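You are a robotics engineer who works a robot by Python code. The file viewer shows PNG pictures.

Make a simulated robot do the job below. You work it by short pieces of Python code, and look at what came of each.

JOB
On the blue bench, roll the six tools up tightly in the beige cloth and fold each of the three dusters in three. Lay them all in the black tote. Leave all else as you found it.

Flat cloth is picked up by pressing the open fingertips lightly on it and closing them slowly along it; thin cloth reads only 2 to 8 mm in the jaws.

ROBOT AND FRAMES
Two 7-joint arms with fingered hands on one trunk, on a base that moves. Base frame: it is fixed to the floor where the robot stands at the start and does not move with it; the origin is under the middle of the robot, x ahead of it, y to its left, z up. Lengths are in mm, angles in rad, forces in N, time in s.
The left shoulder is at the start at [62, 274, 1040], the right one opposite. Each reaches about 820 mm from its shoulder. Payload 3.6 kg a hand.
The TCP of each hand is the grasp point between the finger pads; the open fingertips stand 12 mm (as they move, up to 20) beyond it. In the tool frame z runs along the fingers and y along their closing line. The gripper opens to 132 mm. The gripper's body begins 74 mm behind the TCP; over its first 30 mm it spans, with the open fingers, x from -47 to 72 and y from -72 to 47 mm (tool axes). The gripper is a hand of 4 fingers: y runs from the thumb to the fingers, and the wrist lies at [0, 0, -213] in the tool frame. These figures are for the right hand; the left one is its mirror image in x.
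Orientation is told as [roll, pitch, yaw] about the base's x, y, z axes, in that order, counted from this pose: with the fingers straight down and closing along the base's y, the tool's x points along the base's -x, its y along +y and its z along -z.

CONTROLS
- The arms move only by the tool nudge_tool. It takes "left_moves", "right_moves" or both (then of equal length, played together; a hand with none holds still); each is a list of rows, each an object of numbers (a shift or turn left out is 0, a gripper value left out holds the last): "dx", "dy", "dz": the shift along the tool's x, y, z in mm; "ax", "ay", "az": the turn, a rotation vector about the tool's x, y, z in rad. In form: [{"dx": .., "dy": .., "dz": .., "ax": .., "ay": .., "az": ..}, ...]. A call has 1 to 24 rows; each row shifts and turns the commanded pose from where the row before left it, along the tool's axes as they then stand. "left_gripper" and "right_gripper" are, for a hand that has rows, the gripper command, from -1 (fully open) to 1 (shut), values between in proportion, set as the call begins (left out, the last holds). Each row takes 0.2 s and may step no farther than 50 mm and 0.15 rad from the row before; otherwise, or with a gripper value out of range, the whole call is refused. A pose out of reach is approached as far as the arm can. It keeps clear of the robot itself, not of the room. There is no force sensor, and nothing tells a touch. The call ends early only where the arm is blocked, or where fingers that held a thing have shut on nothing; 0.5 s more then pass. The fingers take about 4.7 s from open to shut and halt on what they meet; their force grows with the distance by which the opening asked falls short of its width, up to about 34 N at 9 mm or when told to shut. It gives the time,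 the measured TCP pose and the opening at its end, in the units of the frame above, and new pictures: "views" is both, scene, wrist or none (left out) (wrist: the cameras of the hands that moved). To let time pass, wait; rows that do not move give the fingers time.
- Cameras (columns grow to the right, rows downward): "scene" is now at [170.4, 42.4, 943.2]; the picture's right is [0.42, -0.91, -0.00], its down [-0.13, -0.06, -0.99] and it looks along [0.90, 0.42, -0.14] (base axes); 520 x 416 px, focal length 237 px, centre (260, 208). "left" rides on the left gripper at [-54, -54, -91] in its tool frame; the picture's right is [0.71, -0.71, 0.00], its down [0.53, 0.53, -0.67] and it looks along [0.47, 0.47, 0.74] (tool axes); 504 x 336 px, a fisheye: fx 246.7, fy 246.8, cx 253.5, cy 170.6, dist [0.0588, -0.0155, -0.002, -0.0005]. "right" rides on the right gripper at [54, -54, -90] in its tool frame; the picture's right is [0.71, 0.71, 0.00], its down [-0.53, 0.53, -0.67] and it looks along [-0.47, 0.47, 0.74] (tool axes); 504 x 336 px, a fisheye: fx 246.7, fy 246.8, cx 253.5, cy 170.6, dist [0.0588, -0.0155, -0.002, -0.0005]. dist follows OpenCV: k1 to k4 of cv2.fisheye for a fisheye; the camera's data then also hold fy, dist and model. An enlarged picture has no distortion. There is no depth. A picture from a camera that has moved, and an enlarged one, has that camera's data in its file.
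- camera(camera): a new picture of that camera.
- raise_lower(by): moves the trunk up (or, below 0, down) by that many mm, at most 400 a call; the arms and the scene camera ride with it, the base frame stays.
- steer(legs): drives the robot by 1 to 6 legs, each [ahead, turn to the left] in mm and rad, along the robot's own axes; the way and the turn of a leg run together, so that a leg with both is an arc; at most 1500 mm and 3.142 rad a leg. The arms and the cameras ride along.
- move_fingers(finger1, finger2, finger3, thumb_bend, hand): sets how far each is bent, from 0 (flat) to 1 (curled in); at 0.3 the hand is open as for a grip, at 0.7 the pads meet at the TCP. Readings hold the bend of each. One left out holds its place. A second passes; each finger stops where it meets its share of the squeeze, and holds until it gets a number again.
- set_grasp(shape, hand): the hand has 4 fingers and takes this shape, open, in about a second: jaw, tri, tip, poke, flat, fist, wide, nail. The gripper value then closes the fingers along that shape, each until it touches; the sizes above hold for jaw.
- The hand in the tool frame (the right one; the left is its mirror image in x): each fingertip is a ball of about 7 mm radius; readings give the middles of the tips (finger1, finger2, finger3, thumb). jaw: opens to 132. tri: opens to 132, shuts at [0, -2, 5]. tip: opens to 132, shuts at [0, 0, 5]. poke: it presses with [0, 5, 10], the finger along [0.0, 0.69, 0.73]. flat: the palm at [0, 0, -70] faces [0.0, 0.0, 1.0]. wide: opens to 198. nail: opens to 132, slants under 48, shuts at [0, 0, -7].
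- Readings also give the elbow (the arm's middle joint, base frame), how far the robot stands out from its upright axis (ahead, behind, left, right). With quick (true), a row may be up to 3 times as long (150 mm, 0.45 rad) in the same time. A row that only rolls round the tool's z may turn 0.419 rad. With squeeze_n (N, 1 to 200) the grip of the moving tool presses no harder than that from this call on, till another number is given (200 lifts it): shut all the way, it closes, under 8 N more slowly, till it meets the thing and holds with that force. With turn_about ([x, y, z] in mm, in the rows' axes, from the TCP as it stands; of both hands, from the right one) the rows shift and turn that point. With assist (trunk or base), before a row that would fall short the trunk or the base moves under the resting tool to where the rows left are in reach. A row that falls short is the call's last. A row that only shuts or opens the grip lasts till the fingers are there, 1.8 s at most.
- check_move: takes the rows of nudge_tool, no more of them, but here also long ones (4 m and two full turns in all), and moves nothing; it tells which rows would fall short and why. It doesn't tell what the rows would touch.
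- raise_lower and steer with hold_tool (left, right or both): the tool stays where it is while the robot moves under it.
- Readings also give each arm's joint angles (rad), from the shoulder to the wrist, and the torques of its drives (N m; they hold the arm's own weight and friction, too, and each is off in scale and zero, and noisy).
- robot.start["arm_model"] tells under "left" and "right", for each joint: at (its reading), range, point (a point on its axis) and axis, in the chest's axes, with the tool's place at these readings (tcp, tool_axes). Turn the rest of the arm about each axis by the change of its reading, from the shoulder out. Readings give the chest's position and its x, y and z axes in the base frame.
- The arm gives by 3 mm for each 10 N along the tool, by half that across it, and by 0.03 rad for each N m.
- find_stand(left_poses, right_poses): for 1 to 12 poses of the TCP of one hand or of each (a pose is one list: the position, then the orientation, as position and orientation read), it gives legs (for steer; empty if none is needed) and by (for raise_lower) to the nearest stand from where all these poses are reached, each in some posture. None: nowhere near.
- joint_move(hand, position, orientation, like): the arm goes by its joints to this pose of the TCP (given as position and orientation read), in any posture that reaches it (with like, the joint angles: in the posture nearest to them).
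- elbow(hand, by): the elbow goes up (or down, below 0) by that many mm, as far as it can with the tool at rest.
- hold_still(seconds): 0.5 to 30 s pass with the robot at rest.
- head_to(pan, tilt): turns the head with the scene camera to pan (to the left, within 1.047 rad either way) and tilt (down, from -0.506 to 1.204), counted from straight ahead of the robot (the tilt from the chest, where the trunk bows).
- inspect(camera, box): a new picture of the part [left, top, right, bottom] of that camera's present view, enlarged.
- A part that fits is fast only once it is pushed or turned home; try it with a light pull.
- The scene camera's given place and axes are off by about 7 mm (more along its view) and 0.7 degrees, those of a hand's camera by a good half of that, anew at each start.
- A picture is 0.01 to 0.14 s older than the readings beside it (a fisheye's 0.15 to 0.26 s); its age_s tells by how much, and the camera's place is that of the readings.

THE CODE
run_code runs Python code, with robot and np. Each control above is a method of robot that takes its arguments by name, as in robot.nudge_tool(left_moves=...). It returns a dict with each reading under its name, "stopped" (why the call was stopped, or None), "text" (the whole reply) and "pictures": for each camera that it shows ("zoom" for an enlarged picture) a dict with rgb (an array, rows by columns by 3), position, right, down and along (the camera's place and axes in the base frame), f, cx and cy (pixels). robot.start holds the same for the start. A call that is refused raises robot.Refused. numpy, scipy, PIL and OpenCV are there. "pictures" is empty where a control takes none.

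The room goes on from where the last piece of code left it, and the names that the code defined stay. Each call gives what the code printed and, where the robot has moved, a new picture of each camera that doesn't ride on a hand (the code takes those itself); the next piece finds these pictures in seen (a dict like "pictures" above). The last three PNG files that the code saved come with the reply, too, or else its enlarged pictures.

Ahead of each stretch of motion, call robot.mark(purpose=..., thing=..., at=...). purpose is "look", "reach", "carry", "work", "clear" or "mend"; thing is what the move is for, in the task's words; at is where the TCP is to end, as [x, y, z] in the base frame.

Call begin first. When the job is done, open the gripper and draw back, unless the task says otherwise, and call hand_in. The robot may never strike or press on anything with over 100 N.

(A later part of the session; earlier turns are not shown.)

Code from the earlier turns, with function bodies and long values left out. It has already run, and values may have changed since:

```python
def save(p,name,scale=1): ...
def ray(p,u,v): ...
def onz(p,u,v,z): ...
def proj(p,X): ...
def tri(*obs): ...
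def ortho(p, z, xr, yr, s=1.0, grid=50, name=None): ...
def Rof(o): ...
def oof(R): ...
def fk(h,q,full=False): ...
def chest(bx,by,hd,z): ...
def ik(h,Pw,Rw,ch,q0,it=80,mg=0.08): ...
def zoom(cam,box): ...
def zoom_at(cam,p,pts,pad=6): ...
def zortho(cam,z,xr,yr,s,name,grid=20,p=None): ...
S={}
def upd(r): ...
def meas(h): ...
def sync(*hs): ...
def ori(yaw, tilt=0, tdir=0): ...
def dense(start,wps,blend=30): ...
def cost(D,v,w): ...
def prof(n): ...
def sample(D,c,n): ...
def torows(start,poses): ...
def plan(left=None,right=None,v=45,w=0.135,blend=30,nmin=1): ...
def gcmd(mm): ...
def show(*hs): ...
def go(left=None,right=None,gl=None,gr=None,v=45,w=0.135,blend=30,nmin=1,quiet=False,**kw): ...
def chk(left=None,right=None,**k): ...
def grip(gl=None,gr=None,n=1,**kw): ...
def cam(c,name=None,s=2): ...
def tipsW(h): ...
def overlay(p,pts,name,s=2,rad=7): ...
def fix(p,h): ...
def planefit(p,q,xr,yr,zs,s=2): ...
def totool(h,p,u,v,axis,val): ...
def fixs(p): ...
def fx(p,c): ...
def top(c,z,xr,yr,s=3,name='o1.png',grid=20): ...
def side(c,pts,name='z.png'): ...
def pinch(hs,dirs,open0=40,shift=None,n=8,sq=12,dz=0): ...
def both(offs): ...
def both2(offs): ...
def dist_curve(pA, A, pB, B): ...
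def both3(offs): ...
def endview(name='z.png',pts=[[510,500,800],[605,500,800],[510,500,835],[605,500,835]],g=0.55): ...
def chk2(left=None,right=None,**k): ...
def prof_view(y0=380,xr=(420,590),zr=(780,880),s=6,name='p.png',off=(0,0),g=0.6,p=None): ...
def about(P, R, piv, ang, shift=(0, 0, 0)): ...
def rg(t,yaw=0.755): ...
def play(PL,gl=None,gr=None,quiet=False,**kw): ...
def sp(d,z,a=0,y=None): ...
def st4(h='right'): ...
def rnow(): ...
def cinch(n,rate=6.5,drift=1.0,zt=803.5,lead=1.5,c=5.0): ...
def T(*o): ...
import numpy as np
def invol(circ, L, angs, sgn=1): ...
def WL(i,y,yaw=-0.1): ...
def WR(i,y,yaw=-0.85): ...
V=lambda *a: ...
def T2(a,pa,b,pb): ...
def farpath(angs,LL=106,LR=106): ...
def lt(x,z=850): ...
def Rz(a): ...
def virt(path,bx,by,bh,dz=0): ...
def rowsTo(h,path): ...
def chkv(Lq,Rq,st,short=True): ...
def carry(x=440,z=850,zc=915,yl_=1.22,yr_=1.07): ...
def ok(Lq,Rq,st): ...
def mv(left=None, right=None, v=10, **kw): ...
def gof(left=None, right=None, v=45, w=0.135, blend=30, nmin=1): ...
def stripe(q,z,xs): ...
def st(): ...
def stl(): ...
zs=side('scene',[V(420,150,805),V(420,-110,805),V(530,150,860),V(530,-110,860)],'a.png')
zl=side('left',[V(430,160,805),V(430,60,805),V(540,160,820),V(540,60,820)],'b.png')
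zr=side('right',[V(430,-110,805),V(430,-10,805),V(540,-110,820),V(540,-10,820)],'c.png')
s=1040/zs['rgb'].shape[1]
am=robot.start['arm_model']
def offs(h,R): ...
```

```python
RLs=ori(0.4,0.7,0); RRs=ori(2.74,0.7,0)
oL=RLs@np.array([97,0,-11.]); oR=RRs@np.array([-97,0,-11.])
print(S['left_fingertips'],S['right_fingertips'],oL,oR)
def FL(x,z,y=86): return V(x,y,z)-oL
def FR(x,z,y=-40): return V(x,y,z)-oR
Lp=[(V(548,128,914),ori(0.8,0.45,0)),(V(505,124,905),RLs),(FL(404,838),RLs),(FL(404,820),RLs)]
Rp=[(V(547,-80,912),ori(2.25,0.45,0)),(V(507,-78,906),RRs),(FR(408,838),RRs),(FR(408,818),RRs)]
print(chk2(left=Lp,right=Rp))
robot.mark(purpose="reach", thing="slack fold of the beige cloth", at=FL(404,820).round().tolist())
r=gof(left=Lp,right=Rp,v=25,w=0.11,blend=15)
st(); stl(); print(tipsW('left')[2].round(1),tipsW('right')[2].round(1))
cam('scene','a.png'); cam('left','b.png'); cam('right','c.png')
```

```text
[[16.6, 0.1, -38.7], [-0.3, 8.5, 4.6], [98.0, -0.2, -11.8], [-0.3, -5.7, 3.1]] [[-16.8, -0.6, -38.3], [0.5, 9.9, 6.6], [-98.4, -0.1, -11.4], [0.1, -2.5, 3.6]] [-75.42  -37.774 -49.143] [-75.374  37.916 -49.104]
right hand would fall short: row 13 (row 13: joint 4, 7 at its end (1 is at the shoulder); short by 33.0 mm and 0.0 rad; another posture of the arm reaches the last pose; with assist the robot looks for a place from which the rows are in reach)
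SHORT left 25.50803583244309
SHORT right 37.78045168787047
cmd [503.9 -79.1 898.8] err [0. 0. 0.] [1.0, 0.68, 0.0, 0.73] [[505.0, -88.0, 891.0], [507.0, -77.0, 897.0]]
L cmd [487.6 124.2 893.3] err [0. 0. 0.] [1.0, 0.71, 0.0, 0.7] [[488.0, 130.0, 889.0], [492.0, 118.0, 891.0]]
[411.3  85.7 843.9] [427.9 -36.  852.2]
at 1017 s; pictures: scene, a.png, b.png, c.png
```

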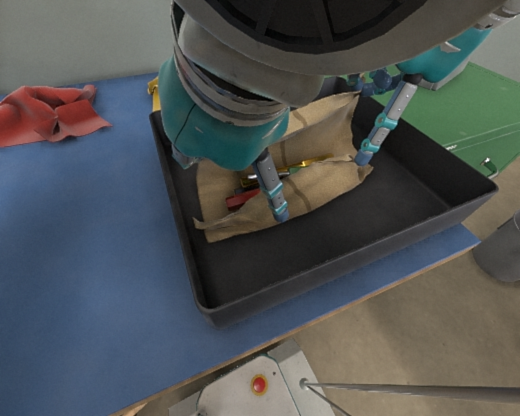

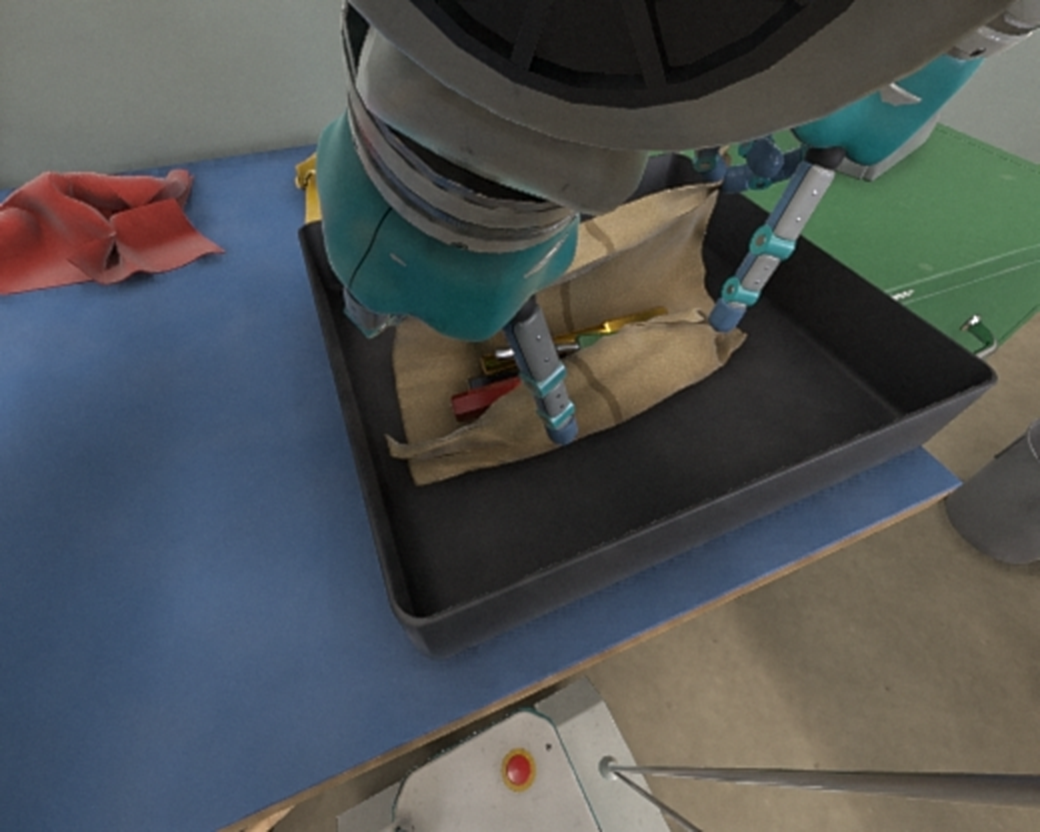

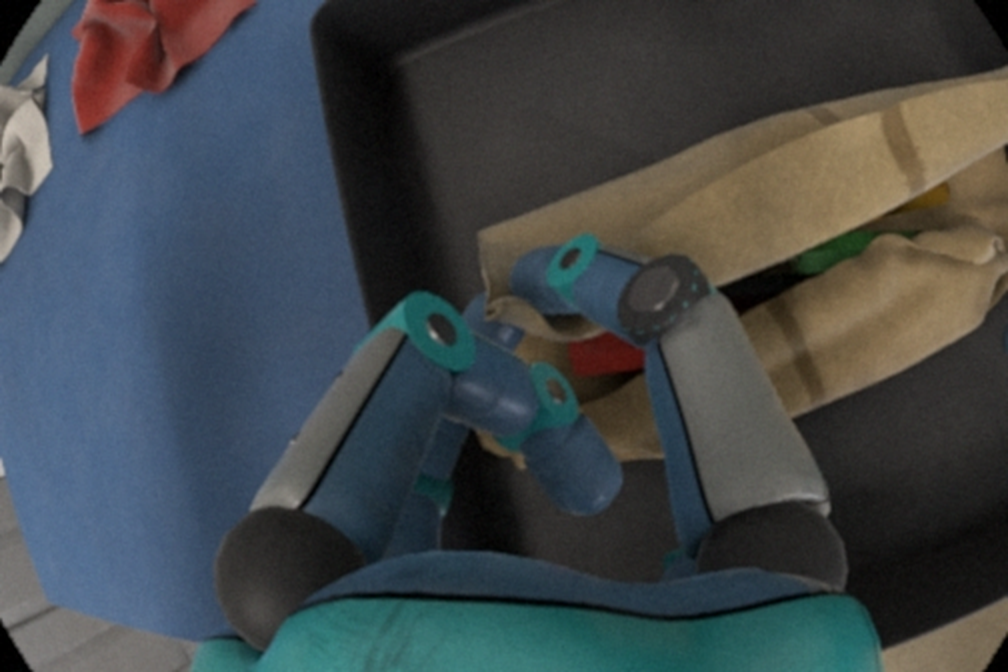

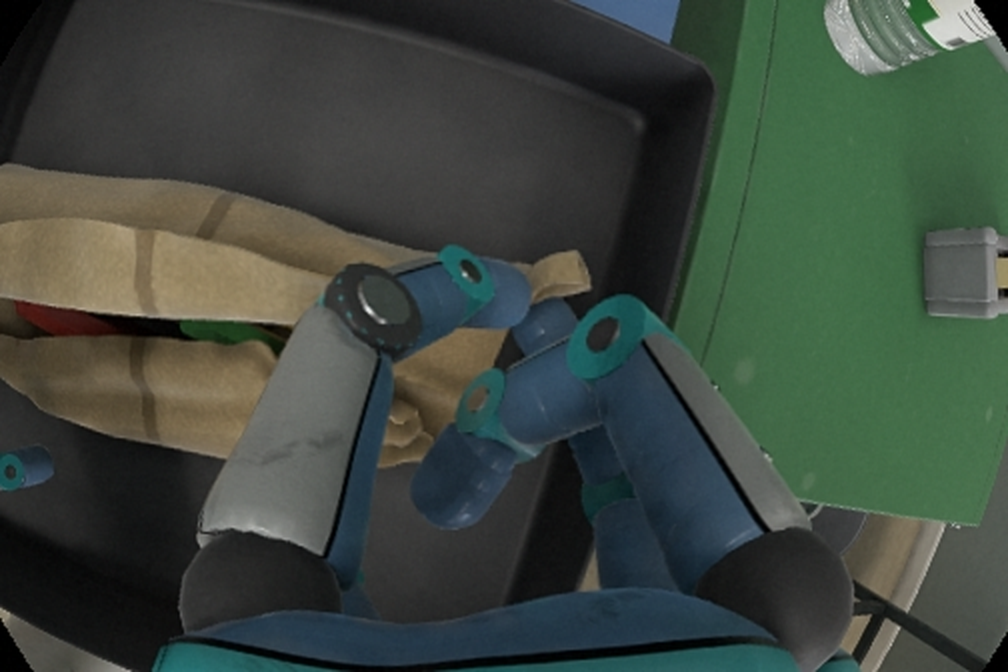

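```python
print(np.round(S['left_joint angles'],2),np.round(S['right_joint angles'],2), S['chest position'])
for yr_,t in [(2.74,0.55),(2.55,0.6),(2.4,0.6),(2.4,0.5),(2.55,0.45),(2.3,0.7)]:
    RR=ori(yr_,t,0); o=RR@np.array([-98,0,-11.5])
    P=lambda x,z: V(x,-78+o[1],z)-o
    print(yr_,t,o.round(0),chk2(right=[(P(408,838),RR),(P(408,812),RR),(P(445,812),RR),(P(450,848),RR),(P(505,848),RR)])[:150])
zs=side('scene',[V(400,150,805),V(400,-110,805),V(530,150,830),V(530,-110,830)],'a.png')
zl=side('left',[V(410,60,805),V(410,-90,805),V(520,60,820),V(520,-90,820)],'b.png')
zr=side('right',[V(400,160,805),V(400,-10,805),V(520,160,820),V(520,-10,820)],'c.png')
```

```text
[ 1.58  0.01 -1.67  1.78 -2.34  1.62  1.03] [ 0.36  1.12 -0.76  2.51  0.36 -1.47 -3.01] [132.2, 202.5, 1184.1]
2.74 0.55 [-83.  38. -37.] every row is in reach
2.55 0.6 [-74.  55. -36.] every row is in reach
2.4 0.6 [-66.  66. -31.] every row is in reach
2.4 0.5 [-69.  66. -25.] every row is in reach
2.55 0.45 [-78.  55. -25.] every row is in reach
2.3 0.7 [-57.  73. -33.] right hand would fall short: row 1, 2, 3 (row 1: joint 4, 7 at its end (1 is at the shoulder); short by 5.0 mm and 0.035 rad; another posture of the a
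at 1017 s; pictures: scene, a.png, b.png, c.png
```

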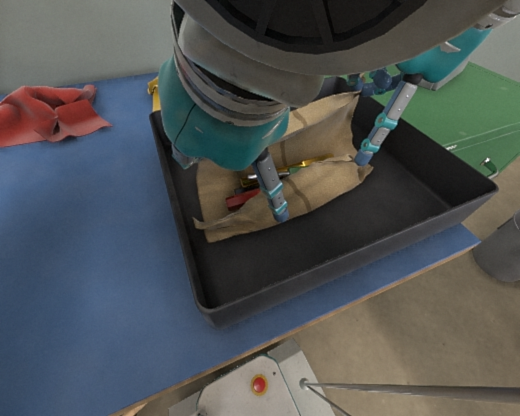

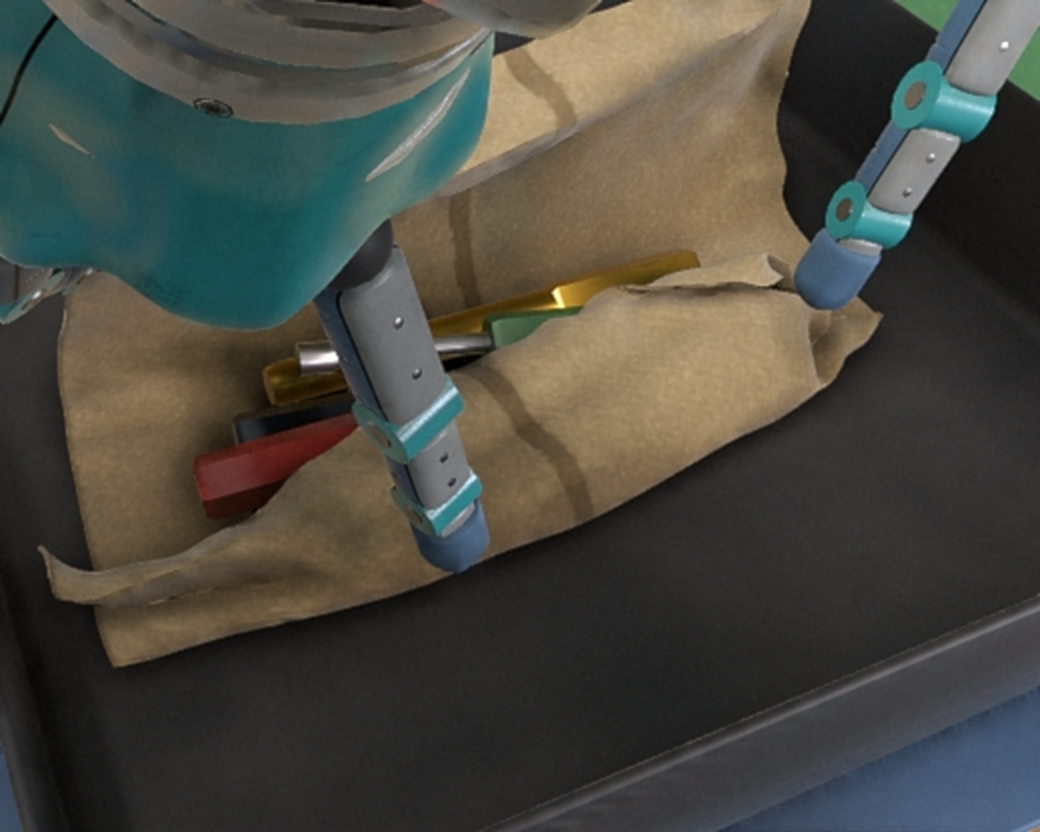

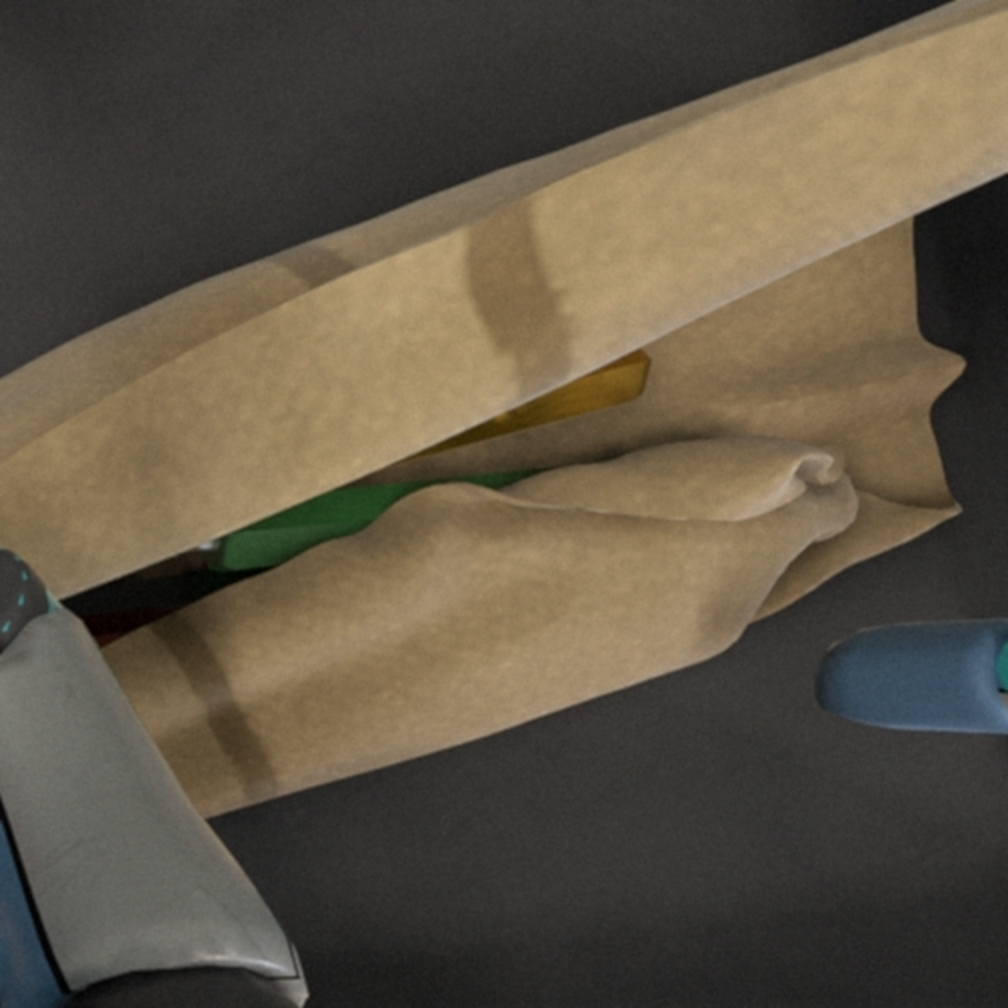

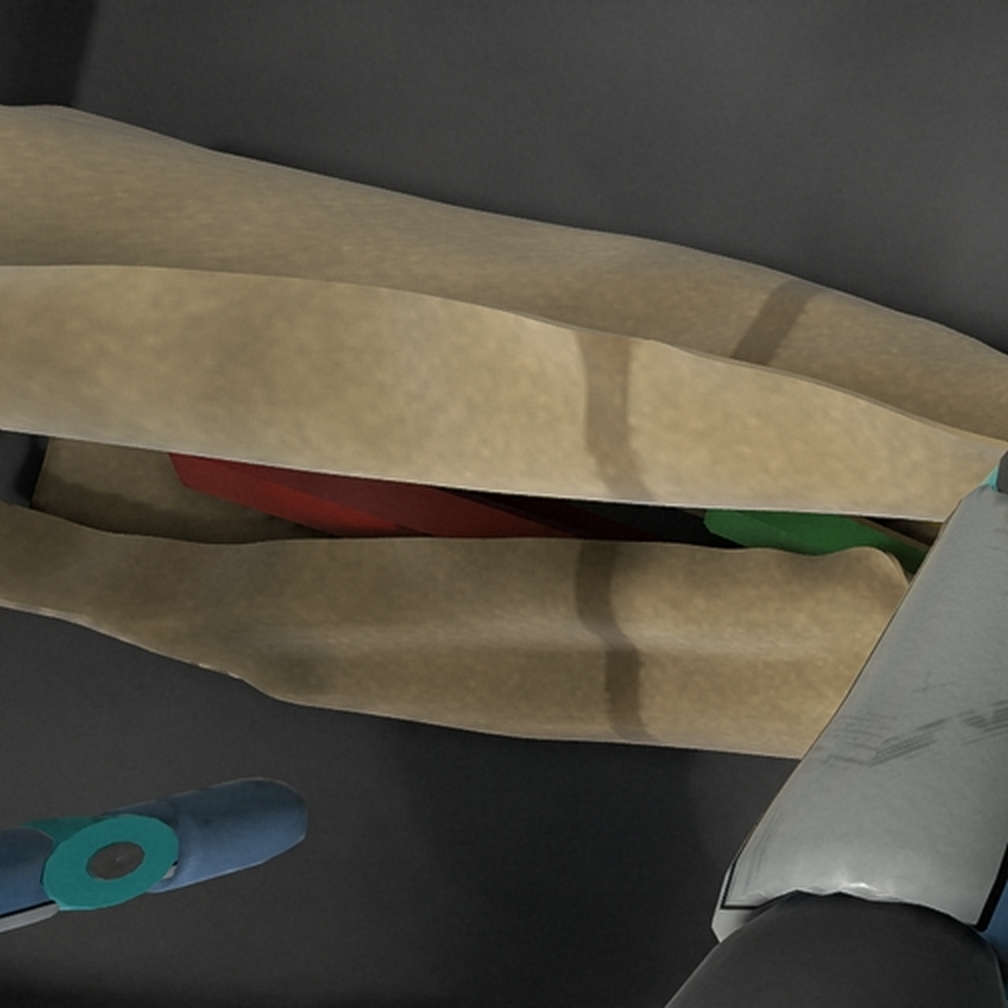

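```python
def dens(pl,n=60):
    pl=np.array(pl,float); d=np.r_[0,np.cumsum(np.linalg.norm(np.diff(pl,axis=0),axis=1))]
    t=np.linspace(0,d[-1],n); return np.c_[np.interp(t,d,pl[:,0]),np.interp(t,d,pl[:,1])]
def curve(a,pa,b,pb):
    B=dens(pb,80)
    for p in pa:
        best=min((T2(a,p,b,q)+(q,) for q in B),key=lambda t:t[1][0])
        print(p,best[0],best[1],best[2].round())
sl=[(172,625),(195,655),(215,695),(235,745),(252,790)]
sr=[(598,542),(595,600),(603,630),(622,660),(623,705),(632,738)]
ss=[(468,362),(495,385),(517,420),(555,460),(572,490),(580,520)]
print('L-R'); curve(zl,sl,zr,sr)
print('S-R'); curve(zs,ss,zr,sr)
print('green',T2(zl,(222,545),zr,(707,520)),T2(zs,(487,325),zr,(707,520)))
print('gold R',T2(zs,(697,258),zl,(648,365)))
print('hemR',T2(zs,(768,257),zl,(800,458)))
print('peak',T2(zs,(612,288),zl,(440,485)),T2(zr,(875,550),zl,(440,485)))
print('cornerR',T2(zs,(880,316),zl,(960,511)), T2(zs,(817,390),zl,(735,645)))
print(zs['position'],zl['position'],zr['position'])
```

```text
L-R
(172, 625) [464.4  47.1 833.6] [2.9, 2.9] [598. 542.]
(195, 655) [460.3  45.7 835.3] [0.1, 0.1] [598. 550.]
(215, 695) [451.3  44.3 835.3] [0.0, 0.0] [595. 596.]
(235, 745) [439.3  41.7 829.4] [0.1, 0.1] [616. 651.]
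(252, 790) [428.2  40.  826.1] [0.0, 0.0] [623. 701.]
S-R
(468, 362) [457.8  46.8 832.7] [0.1, 0.1] [597. 560.]
(495, 385) [447.2  44.5 832.6] [0.0, 0.0] [599. 614.]
(517, 420) [438.2  42.5 826.9] [0.1, 0.1] [617. 653.]
(555, 460) [423.4  39.3 824.3] [0.1, 0.1] [627. 721.]
(572, 490) [416.9  38.9 819.5] [1.3, 1.3] [632. 738.]
(580, 520) [412.8  40.3 813.2] [3.4, 3.4] [632. 738.]
green (array([475. ,  32.1, 829.3]), [5.3, 5.3]) (array([470.5,  32.1, 829.3]), [1.1, 1.1])
gold R (array([490.7, -60. , 805.9]), [1.1, 1.1])
hemR (array([465.3, -62.5, 824. ]), [1.0, 1.0])
peak (array([478.7, -14.1, 818.5]), [2.3, 2.3]) (array([475.9,  -2.3, 835.8]), [3.5, 3.5])
cornerR (array([ 445.2, -100.5,  802.2]), [0.1, 0.1]) (array([429.1, -62.5, 800.4]), [0.4, 0.4])
[ 276.3  167.9 1043.4] [ 480.494   98.359 1009.019] [ 499.704  -49.973 1014.349]
at 1017 s; pictures: none, as the robot has not moved
```

```python
RRs=ori(2.74,0.55,0)
oL=RLs@np.array([98,0,-11.8]); oR=RRs@np.array([-98.4,0,-11.4])
def FL(x,z,y=76): return V(x,y,z)-oL
def FR(x,z,y=-30): return V(x,y,z)-oR
Lp=[(FL(404,835),RLs),(FL(406,815),RLs),(FL(432,815),RLs)]
Rp=[(FR(411,842),RRs),(FR(412,813),RRs),(FR(434,813),RRs)]
c=chk2(left=Lp,right=Rp); print(c)
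if c.startswith('every'):
    robot.mark(purpose="work", thing="slack fold of the beige cloth", at=FL(432,815).round().tolist())
    r=gof(left=Lp,right=Rp,v=10,w=0.08,blend=8)
    st(); stl(); print(tipsW('left')[2].round(1),tipsW('right')[2].round(1))
    zs=side('scene',[V(400,150,805),V(400,-110,805),V(530,150,830),V(530,-110,830)],'a.png')
    zl=side('left',[V(410,60,805),V(410,-90,805),V(520,60,820),V(520,-90,820)],'b.png')
    zr=side('right',[V(400,160,805),V(400,-10,805),V(520,160,820),V(520,-10,820)],'c.png')
```

```text
every row is in reach
cmd [517.2 -68.5 850.6] err [-0.8  0.1 -0.5] [1.0, 0.68, 0.0, 0.73] [[517.0, -78.0, 843.0], [519.0, -66.0, 848.0]]
L cmd [508.6 114.2 864.1] err [-0.7 -1.1  0.3] [1.0, 0.71, 0.0, 0.7] [[508.0, 119.0, 860.0], [512.0, 106.0, 862.0]]
[430.   74.8 814.5] [431.5 -29.9 813.3]
at 1020 s; pictures: scene, a.png, b.png, c.png
```

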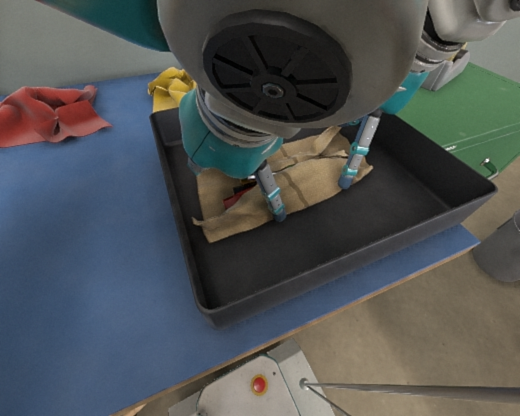

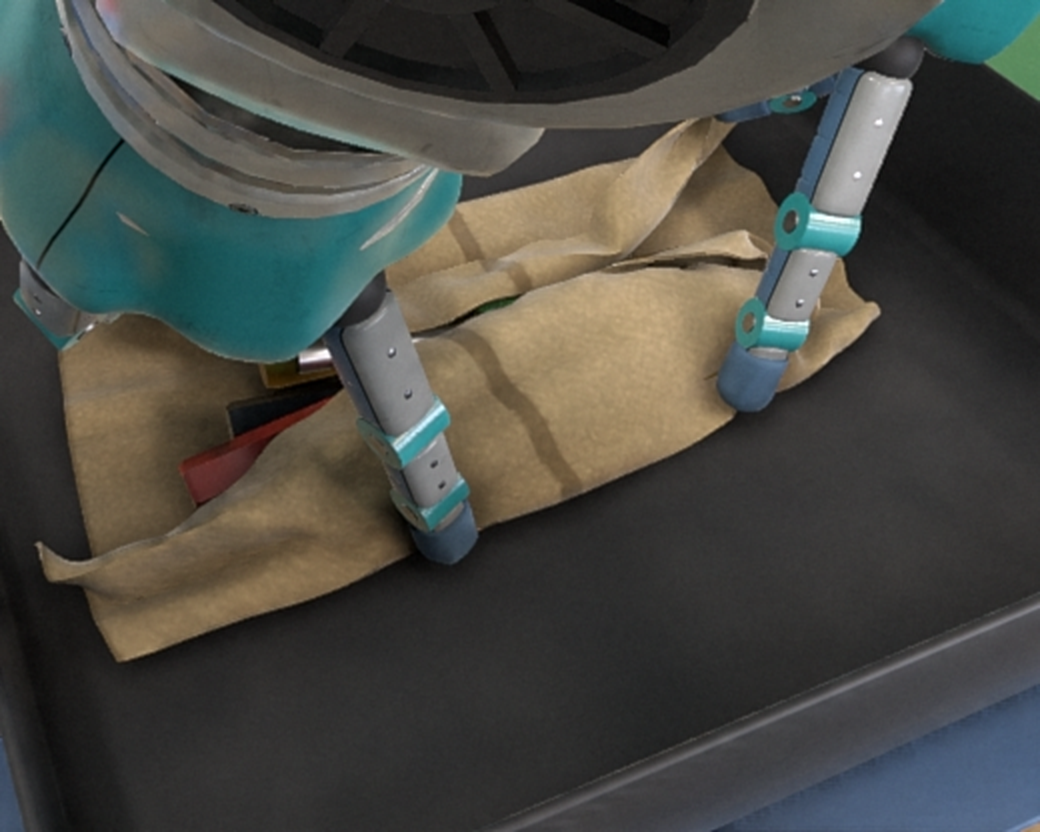

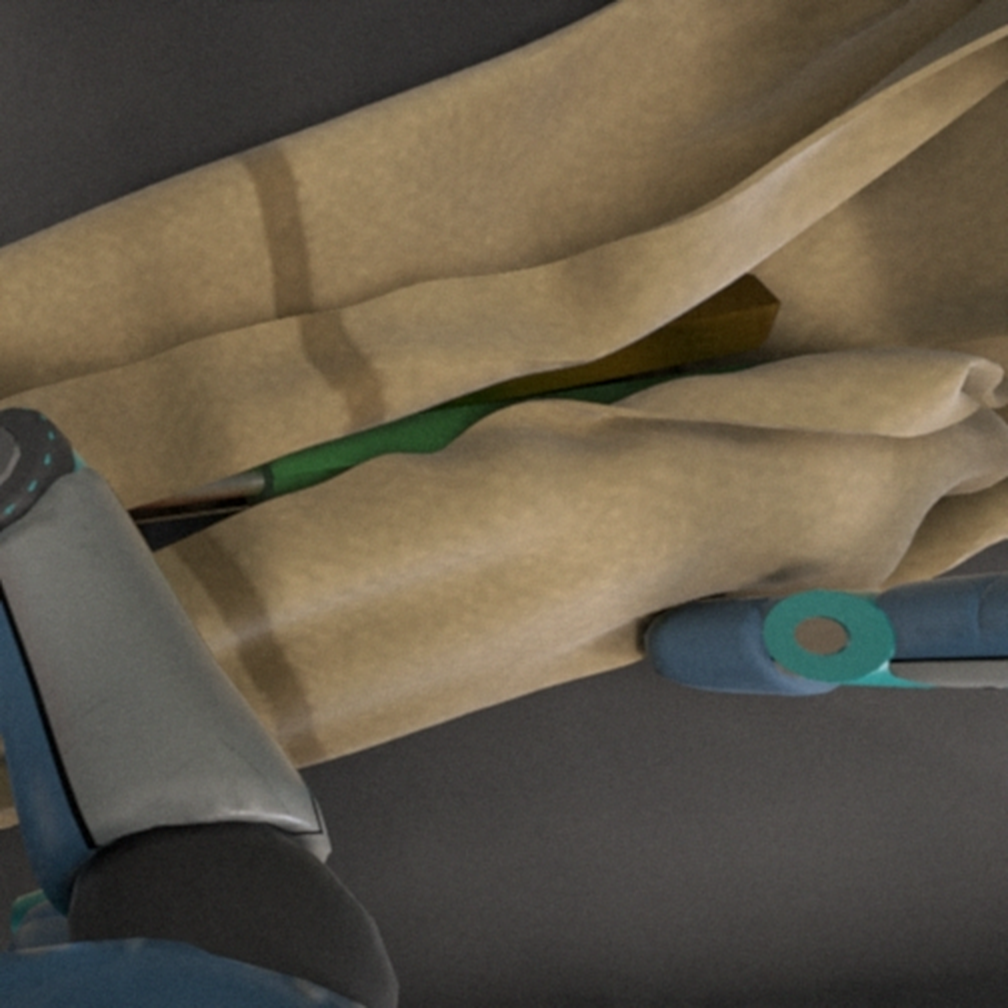

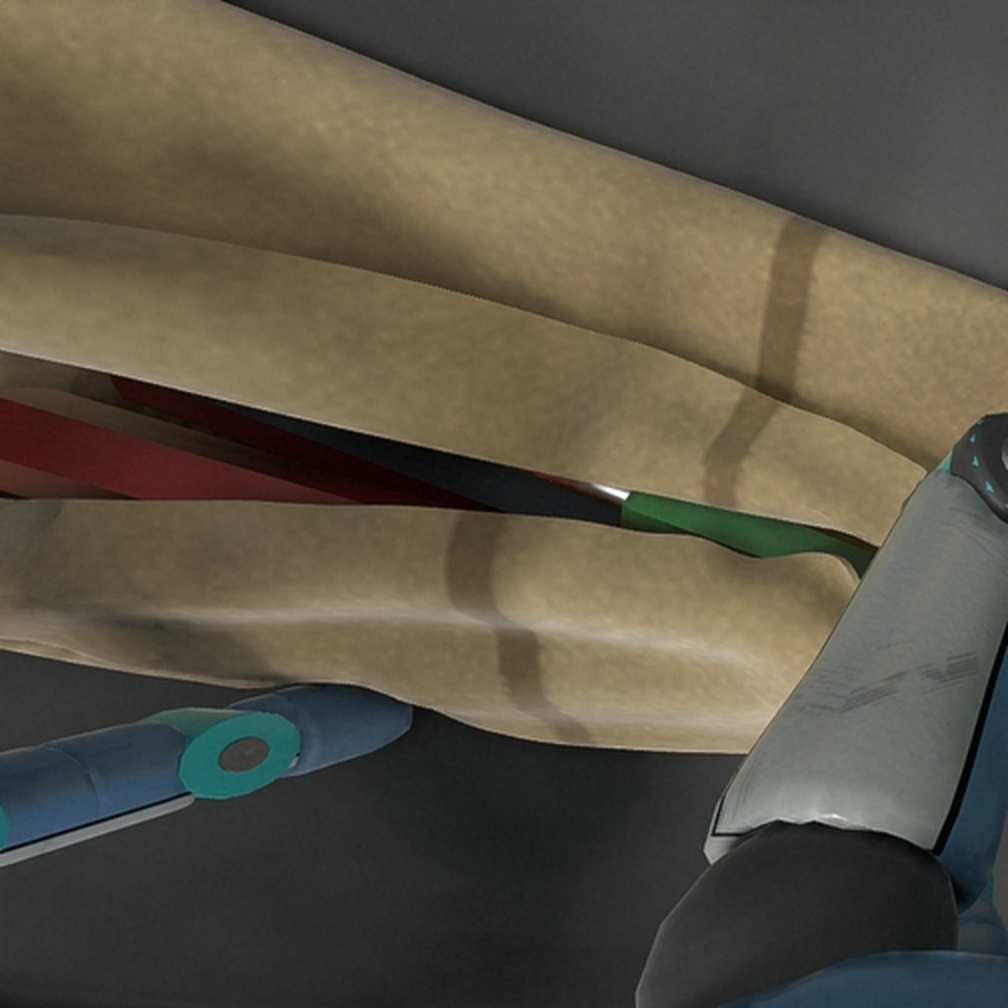

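```python
sl=[(195,543),(222,580),(250,635),(275,680),(295,735),(303,760)]
sr=[(478,513),(470,560),(472,600),(510,625),(520,690),(545,715),(570,738)]
ss=[(465,335),(490,365),(505,392),(535,420),(555,465),(572,492)]
print('L-R'); curve(zl,sl,zr,sr)
print('S-R'); curve(zs,ss,zr,sr)
print('green',T2(zl,(268,478),zr,(626,510)))
s=1040/zs['rgb'].shape[1]
for nm,(uu,vv),zz in [('red',(180,465),822),('black',(228,407),818),('gold',(260,370),815),('silver',(300,358),822),('Lfold',(120,660),807),('Lcorner',(38,543),819)]:
    print(nm,zz,onz(zs,uu/s,vv/s,zz).round(0))
print('gold R',onz(zl,775/(1008/zl['rgb'].shape[1]),300/(1008/zl['rgb'].shape[1]),812).round())
top('scene',818,(400,560),(-130,180),3,'a.png'); top('right',822,(400,560),(-130,180),3,'b.png'); top('left',822,(400,560),(-130,180),3,'c.png')
```

```text
L-R
(195, 543) [476.4  47.4 834.9] [2.8, 2.8] [478. 513.]
(222, 580) [471.8  46.3 836.1] [0.1, 0.1] [476. 526.]
(250, 635) [461.8  44.9 836.8] [0.1, 0.1] [471. 587.]
(275, 680) [451.4  41.5 831.2] [0.1, 0.1] [512. 638.]
(295, 735) [440.   40.1 828.5] [0.1, 0.1] [521. 691.]
(303, 760) [433.4  38.7 824. ] [0.0, 0.0] [543. 713.]
S-R
(465, 335) [463.3  45.1 836.8] [0.1, 0.1] [471. 577.]
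(490, 365) [454.2  42.  832.1] [0.1, 0.1] [507. 623.]
(505, 392) [446.2  41.6 829. ] [0.1, 0.1] [515. 658.]
(535, 420) [435.8  38.2 826.4] [0.1, 0.1] [538. 708.]
(555, 465) [425.6  36.9 818.1] [0.1, 0.1] [568. 736.]
(572, 492) [420.2  37.  813.2] [2.5, 2.5] [570. 738.]
green (array([482.1,  30.9, 828.7]), [4.1, 4.1])
red 822 [466. 128. 822.]
black 818 [483. 108. 818.]
gold 815 [496.  93. 815.]
silver 822 [489.  84. 822.]
Lfold 807 [425. 160. 807.]
Lcorner 819 [459. 169. 819.]
gold R [490. -55. 812.]
at 1020 s; pictures: a.png, b.png, c.png
```

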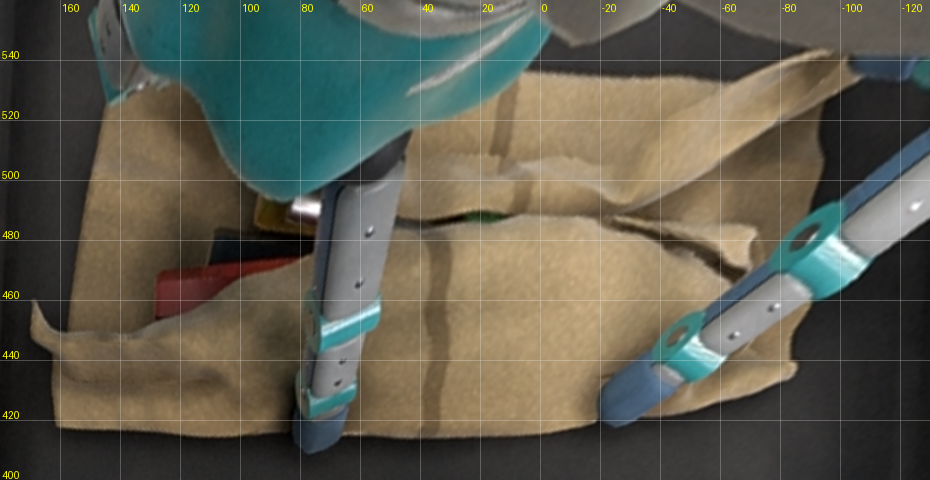

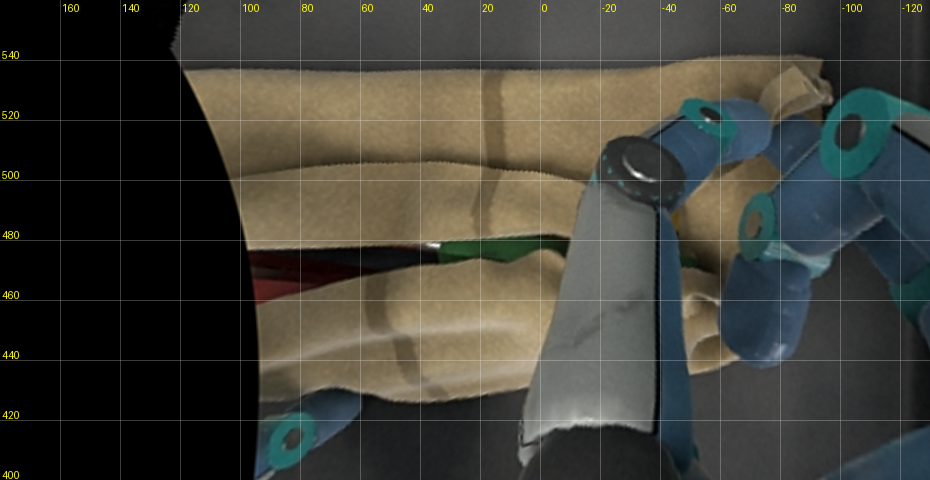

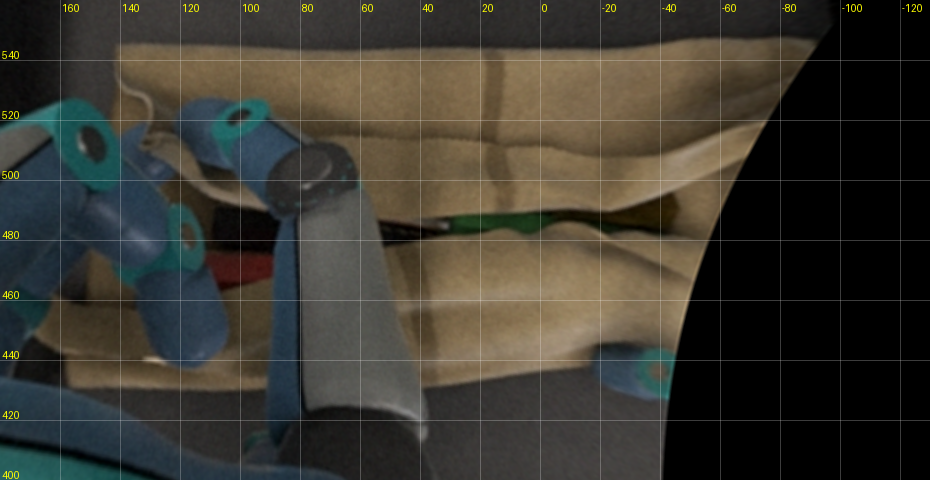

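```python
Lp=[(FL(440,822),RLs),(FL(452,831),RLs),(FL(468,837),RLs)]
Rp=[(FR(443,821,-27),RRs),(FR(455,831,-24),RRs),(FR(471,839,-22),RRs)]
robot.mark(purpose="work", thing="beige cloth with the six tools", at=FL(468,837).round().tolist())
r=gof(left=Lp,right=Rp,v=6,w=0.08,blend=8)
st(); stl(); print(tipsW('left')[2].round(1),tipsW('right')[2].round(1))
zs=side('scene',[V(410,150,805),V(410,-110,805),V(540,150,830),V(540,-110,830)],'a.png')
zl=side('left',[V(420,60,805),V(420,-90,805),V(530,60,820),V(530,-90,820)],'b.png')
zr=side('right',[V(410,160,805),V(410,-10,805),V(530,160,820),V(530,-10,820)],'c.png')
```

```text
cmd [554.2 -60.5 876.6] err [-0.5  0.3 -0.1] [1.0, 0.68, 0.0, 0.73] [[554.0, -70.0, 869.0], [556.0, -58.0, 874.0]]
L cmd [544.6 114.2 886.1] err [-0.9 -1.   0.4] [1.0, 0.71, 0.0, 0.7] [[544.0, 119.0, 882.0], [548.0, 107.0, 884.0]]
[465.8  75.  836.5] [468.9 -21.7 839.5]
at 1023 s; pictures: scene, a.png, b.png, c.png
```

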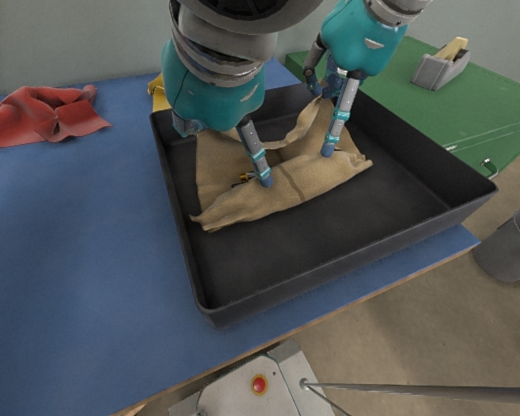

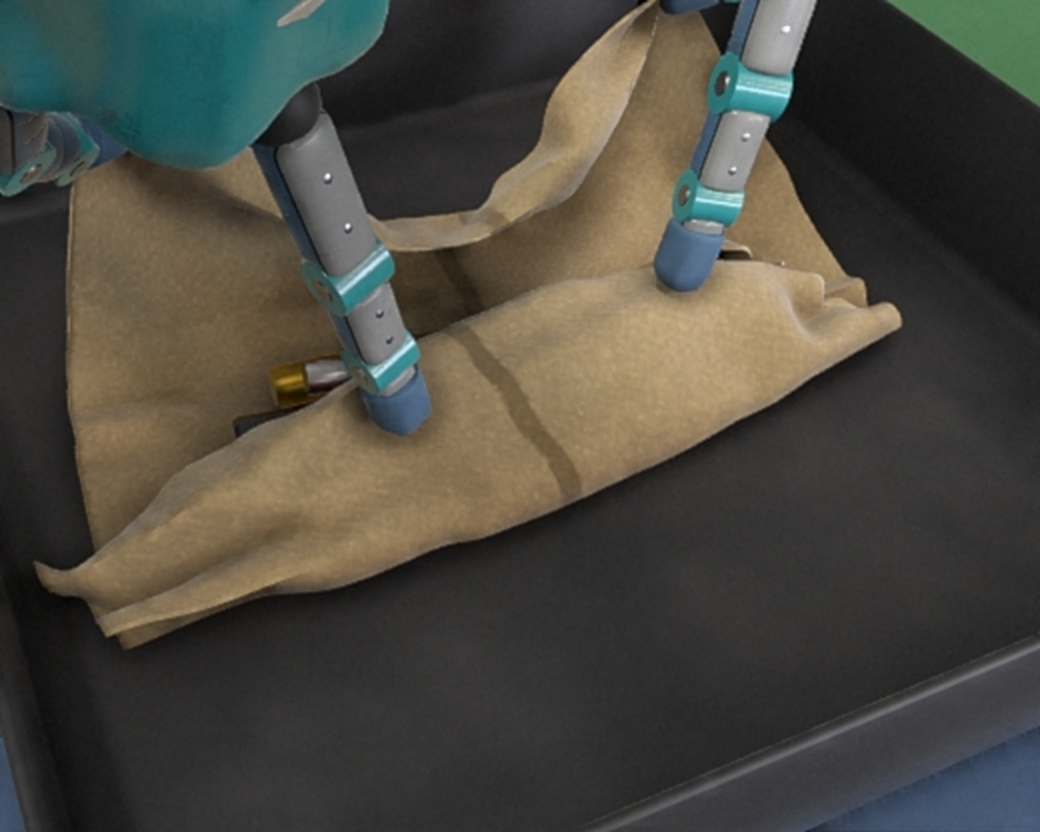

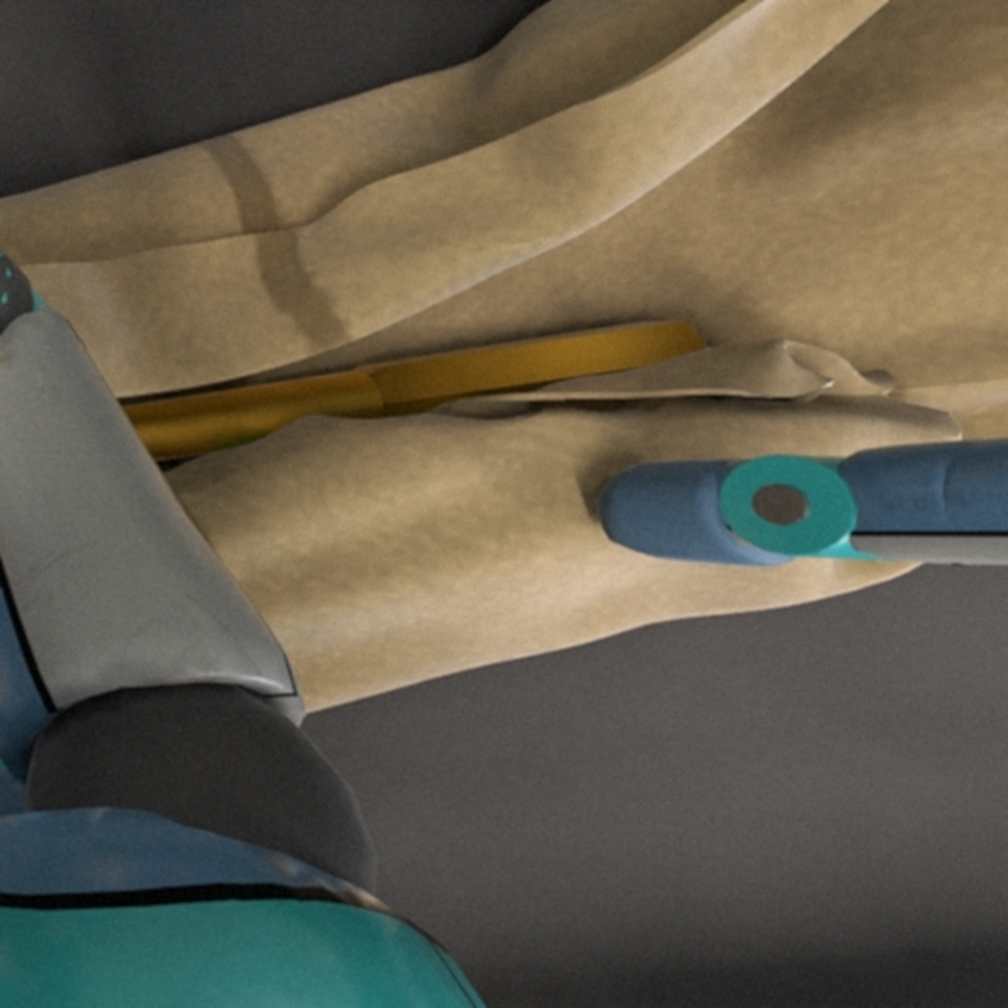

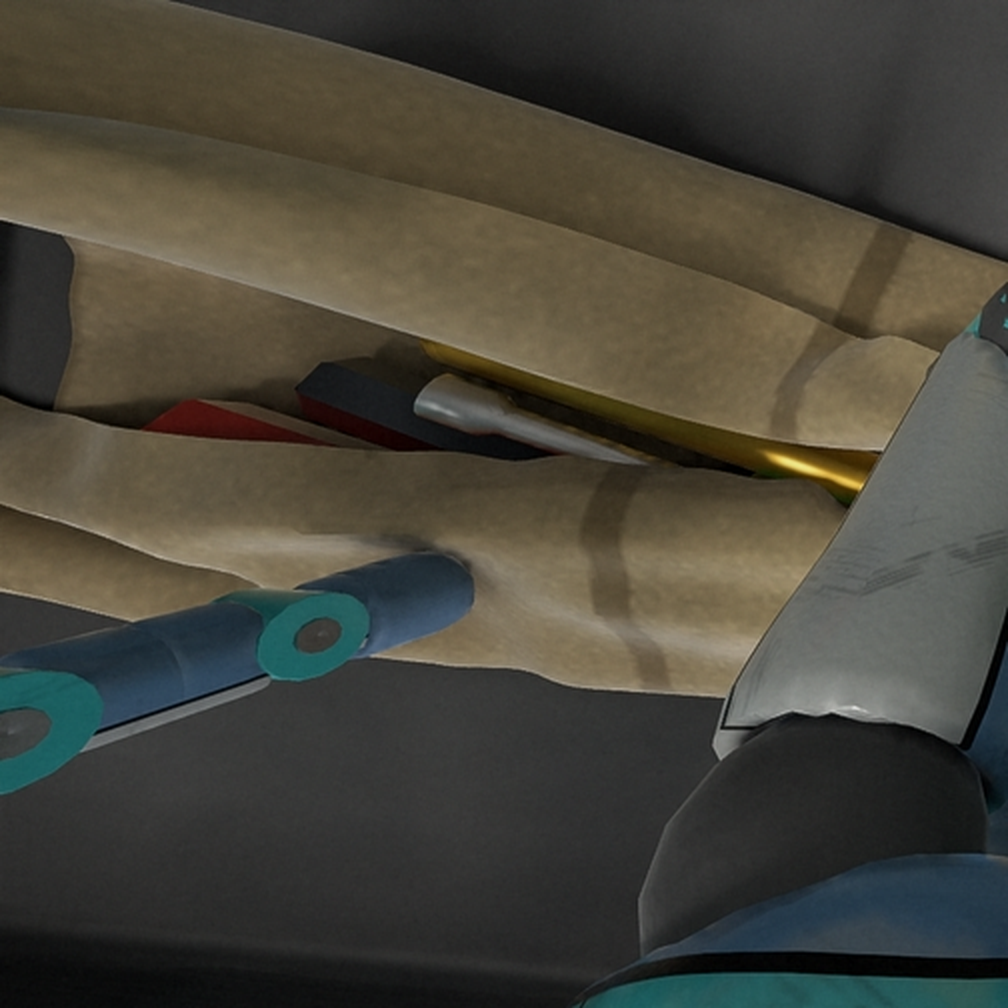

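```python
sr=[(625,468),(605,510),(603,560),(612,610),(640,645),(655,688)]
ss=[(455,330),(485,358),(505,390),(535,430),(560,465),(570,497)]
print('S-R'); curve(zs,ss,zr,sr)
print('black',T2(zs,(234,420),zr,(323,364)),'gold',T2(zs,(272,385),zr,(425,348)),'silver',T2(zs,(307,378),zr,(420,400)))
top('scene',818,(400,560),(-130,180),3,'a.png'); top('right',822,(400,560),(-130,180),3,'b.png'); top('left',822,(400,560),(-130,180),3,'c.png')
```

```text
S-R
(455, 330) [477.3  45.5 836.6] [0.1, 0.1] [604. 533.]
(485, 358) [464.7  43.  835.7] [0.1, 0.1] [609. 592.]
(505, 390) [455.6  41.5 831.2] [0.0, 0.0] [623. 624.]
(535, 430) [443.8  38.4 825.4] [0.1, 0.1] [646. 662.]
(560, 465) [433.9  36.8 820.6] [0.8, 0.8] [655. 688.]
(570, 497) [428.2  38.1 814.3] [2.3, 2.3] [655. 688.]
black (array([489.6, 107. , 816.7]), [0.6, 0.6]) gold (array([497.8,  91.9, 816.7]), [0.8, 0.8]) silver (array([489.7,  85.2, 824.2]), [0.2, 0.2])
at 1023 s; pictures: a.png, b.png, c.png
```

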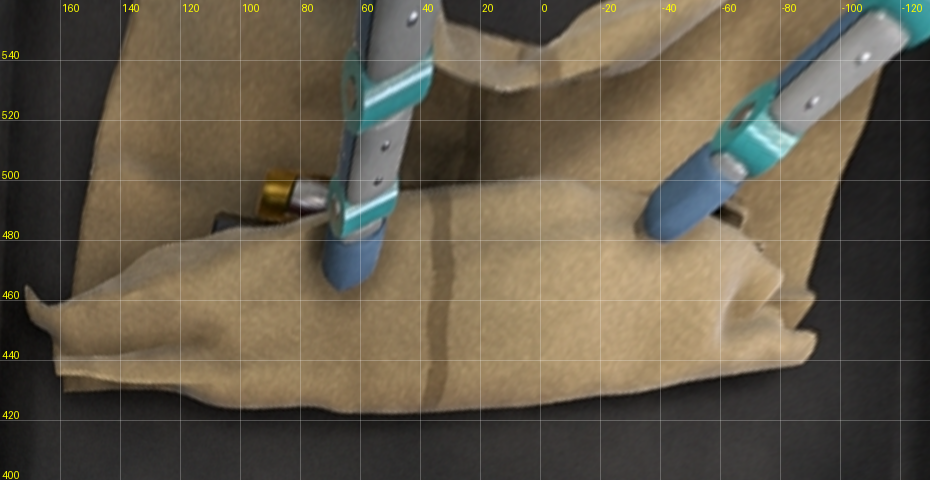

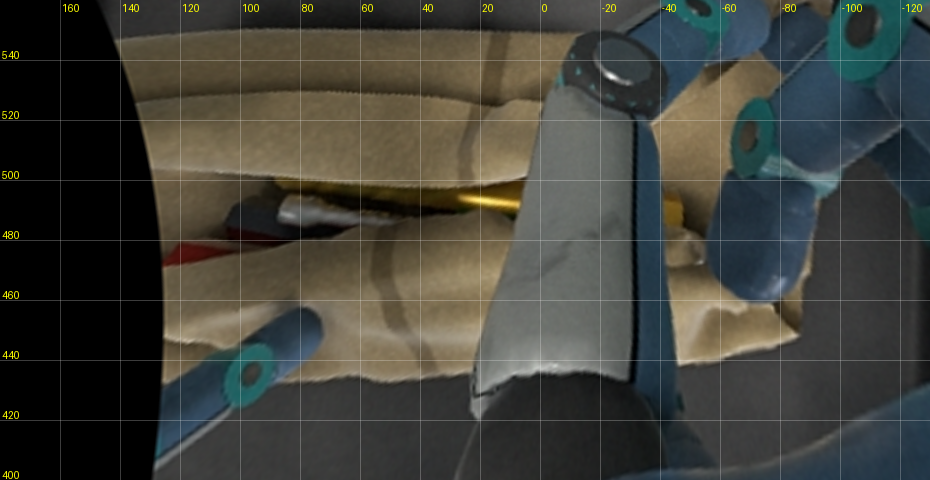

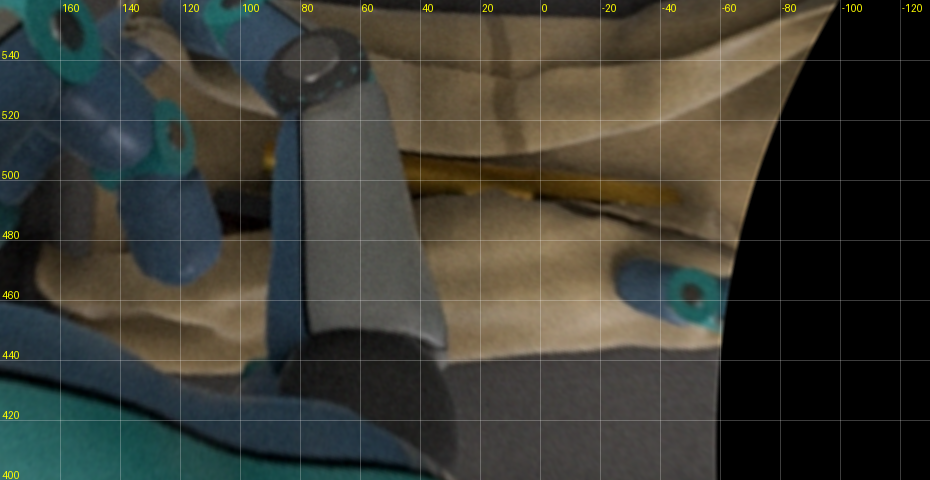

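```python
Lp=[(FL(480,839),RLs),(FL(496,839),RLs)]
Rp=[(FR(482,842,-20),RRs),(FR(496,842,-18),RRs)]
robot.mark(purpose="work", thing="beige cloth with the six tools", at=FL(496,839).round().tolist())
r=gof(left=Lp,right=Rp,v=6,w=0.08,blend=8)
st(); stl(); print(tipsW('left')[2].round(1),tipsW('right')[2].round(1))
zs=side('scene',[V(410,150,805),V(410,-110,805),V(540,150,830),V(540,-110,830)],'a.png')
zl=side('left',[V(420,60,805),V(420,-90,805),V(530,60,820),V(530,-90,820)],'b.png')
zr=side('right',[V(410,160,805),V(410,-10,805),V(530,160,820),V(530,-10,820)],'c.png')
```

```text
cmd [579.2 -56.5 879.6] err [-0.1  0.4  0.2] [1.0, 0.68, 0.0, 0.73] [[580.0, -65.0, 872.0], [582.0, -54.0, 877.0]]
L cmd [572.6 114.2 888.1] err [-0.7 -0.8  0.2] [1.0, 0.71, 0.0, 0.7] [[572.0, 120.0, 884.0], [576.0, 107.0, 886.0]]
[494.   75.  838.4] [494.3 -17.6 842.7]
at 1025 s; pictures: scene, a.png, b.png, c.png
```

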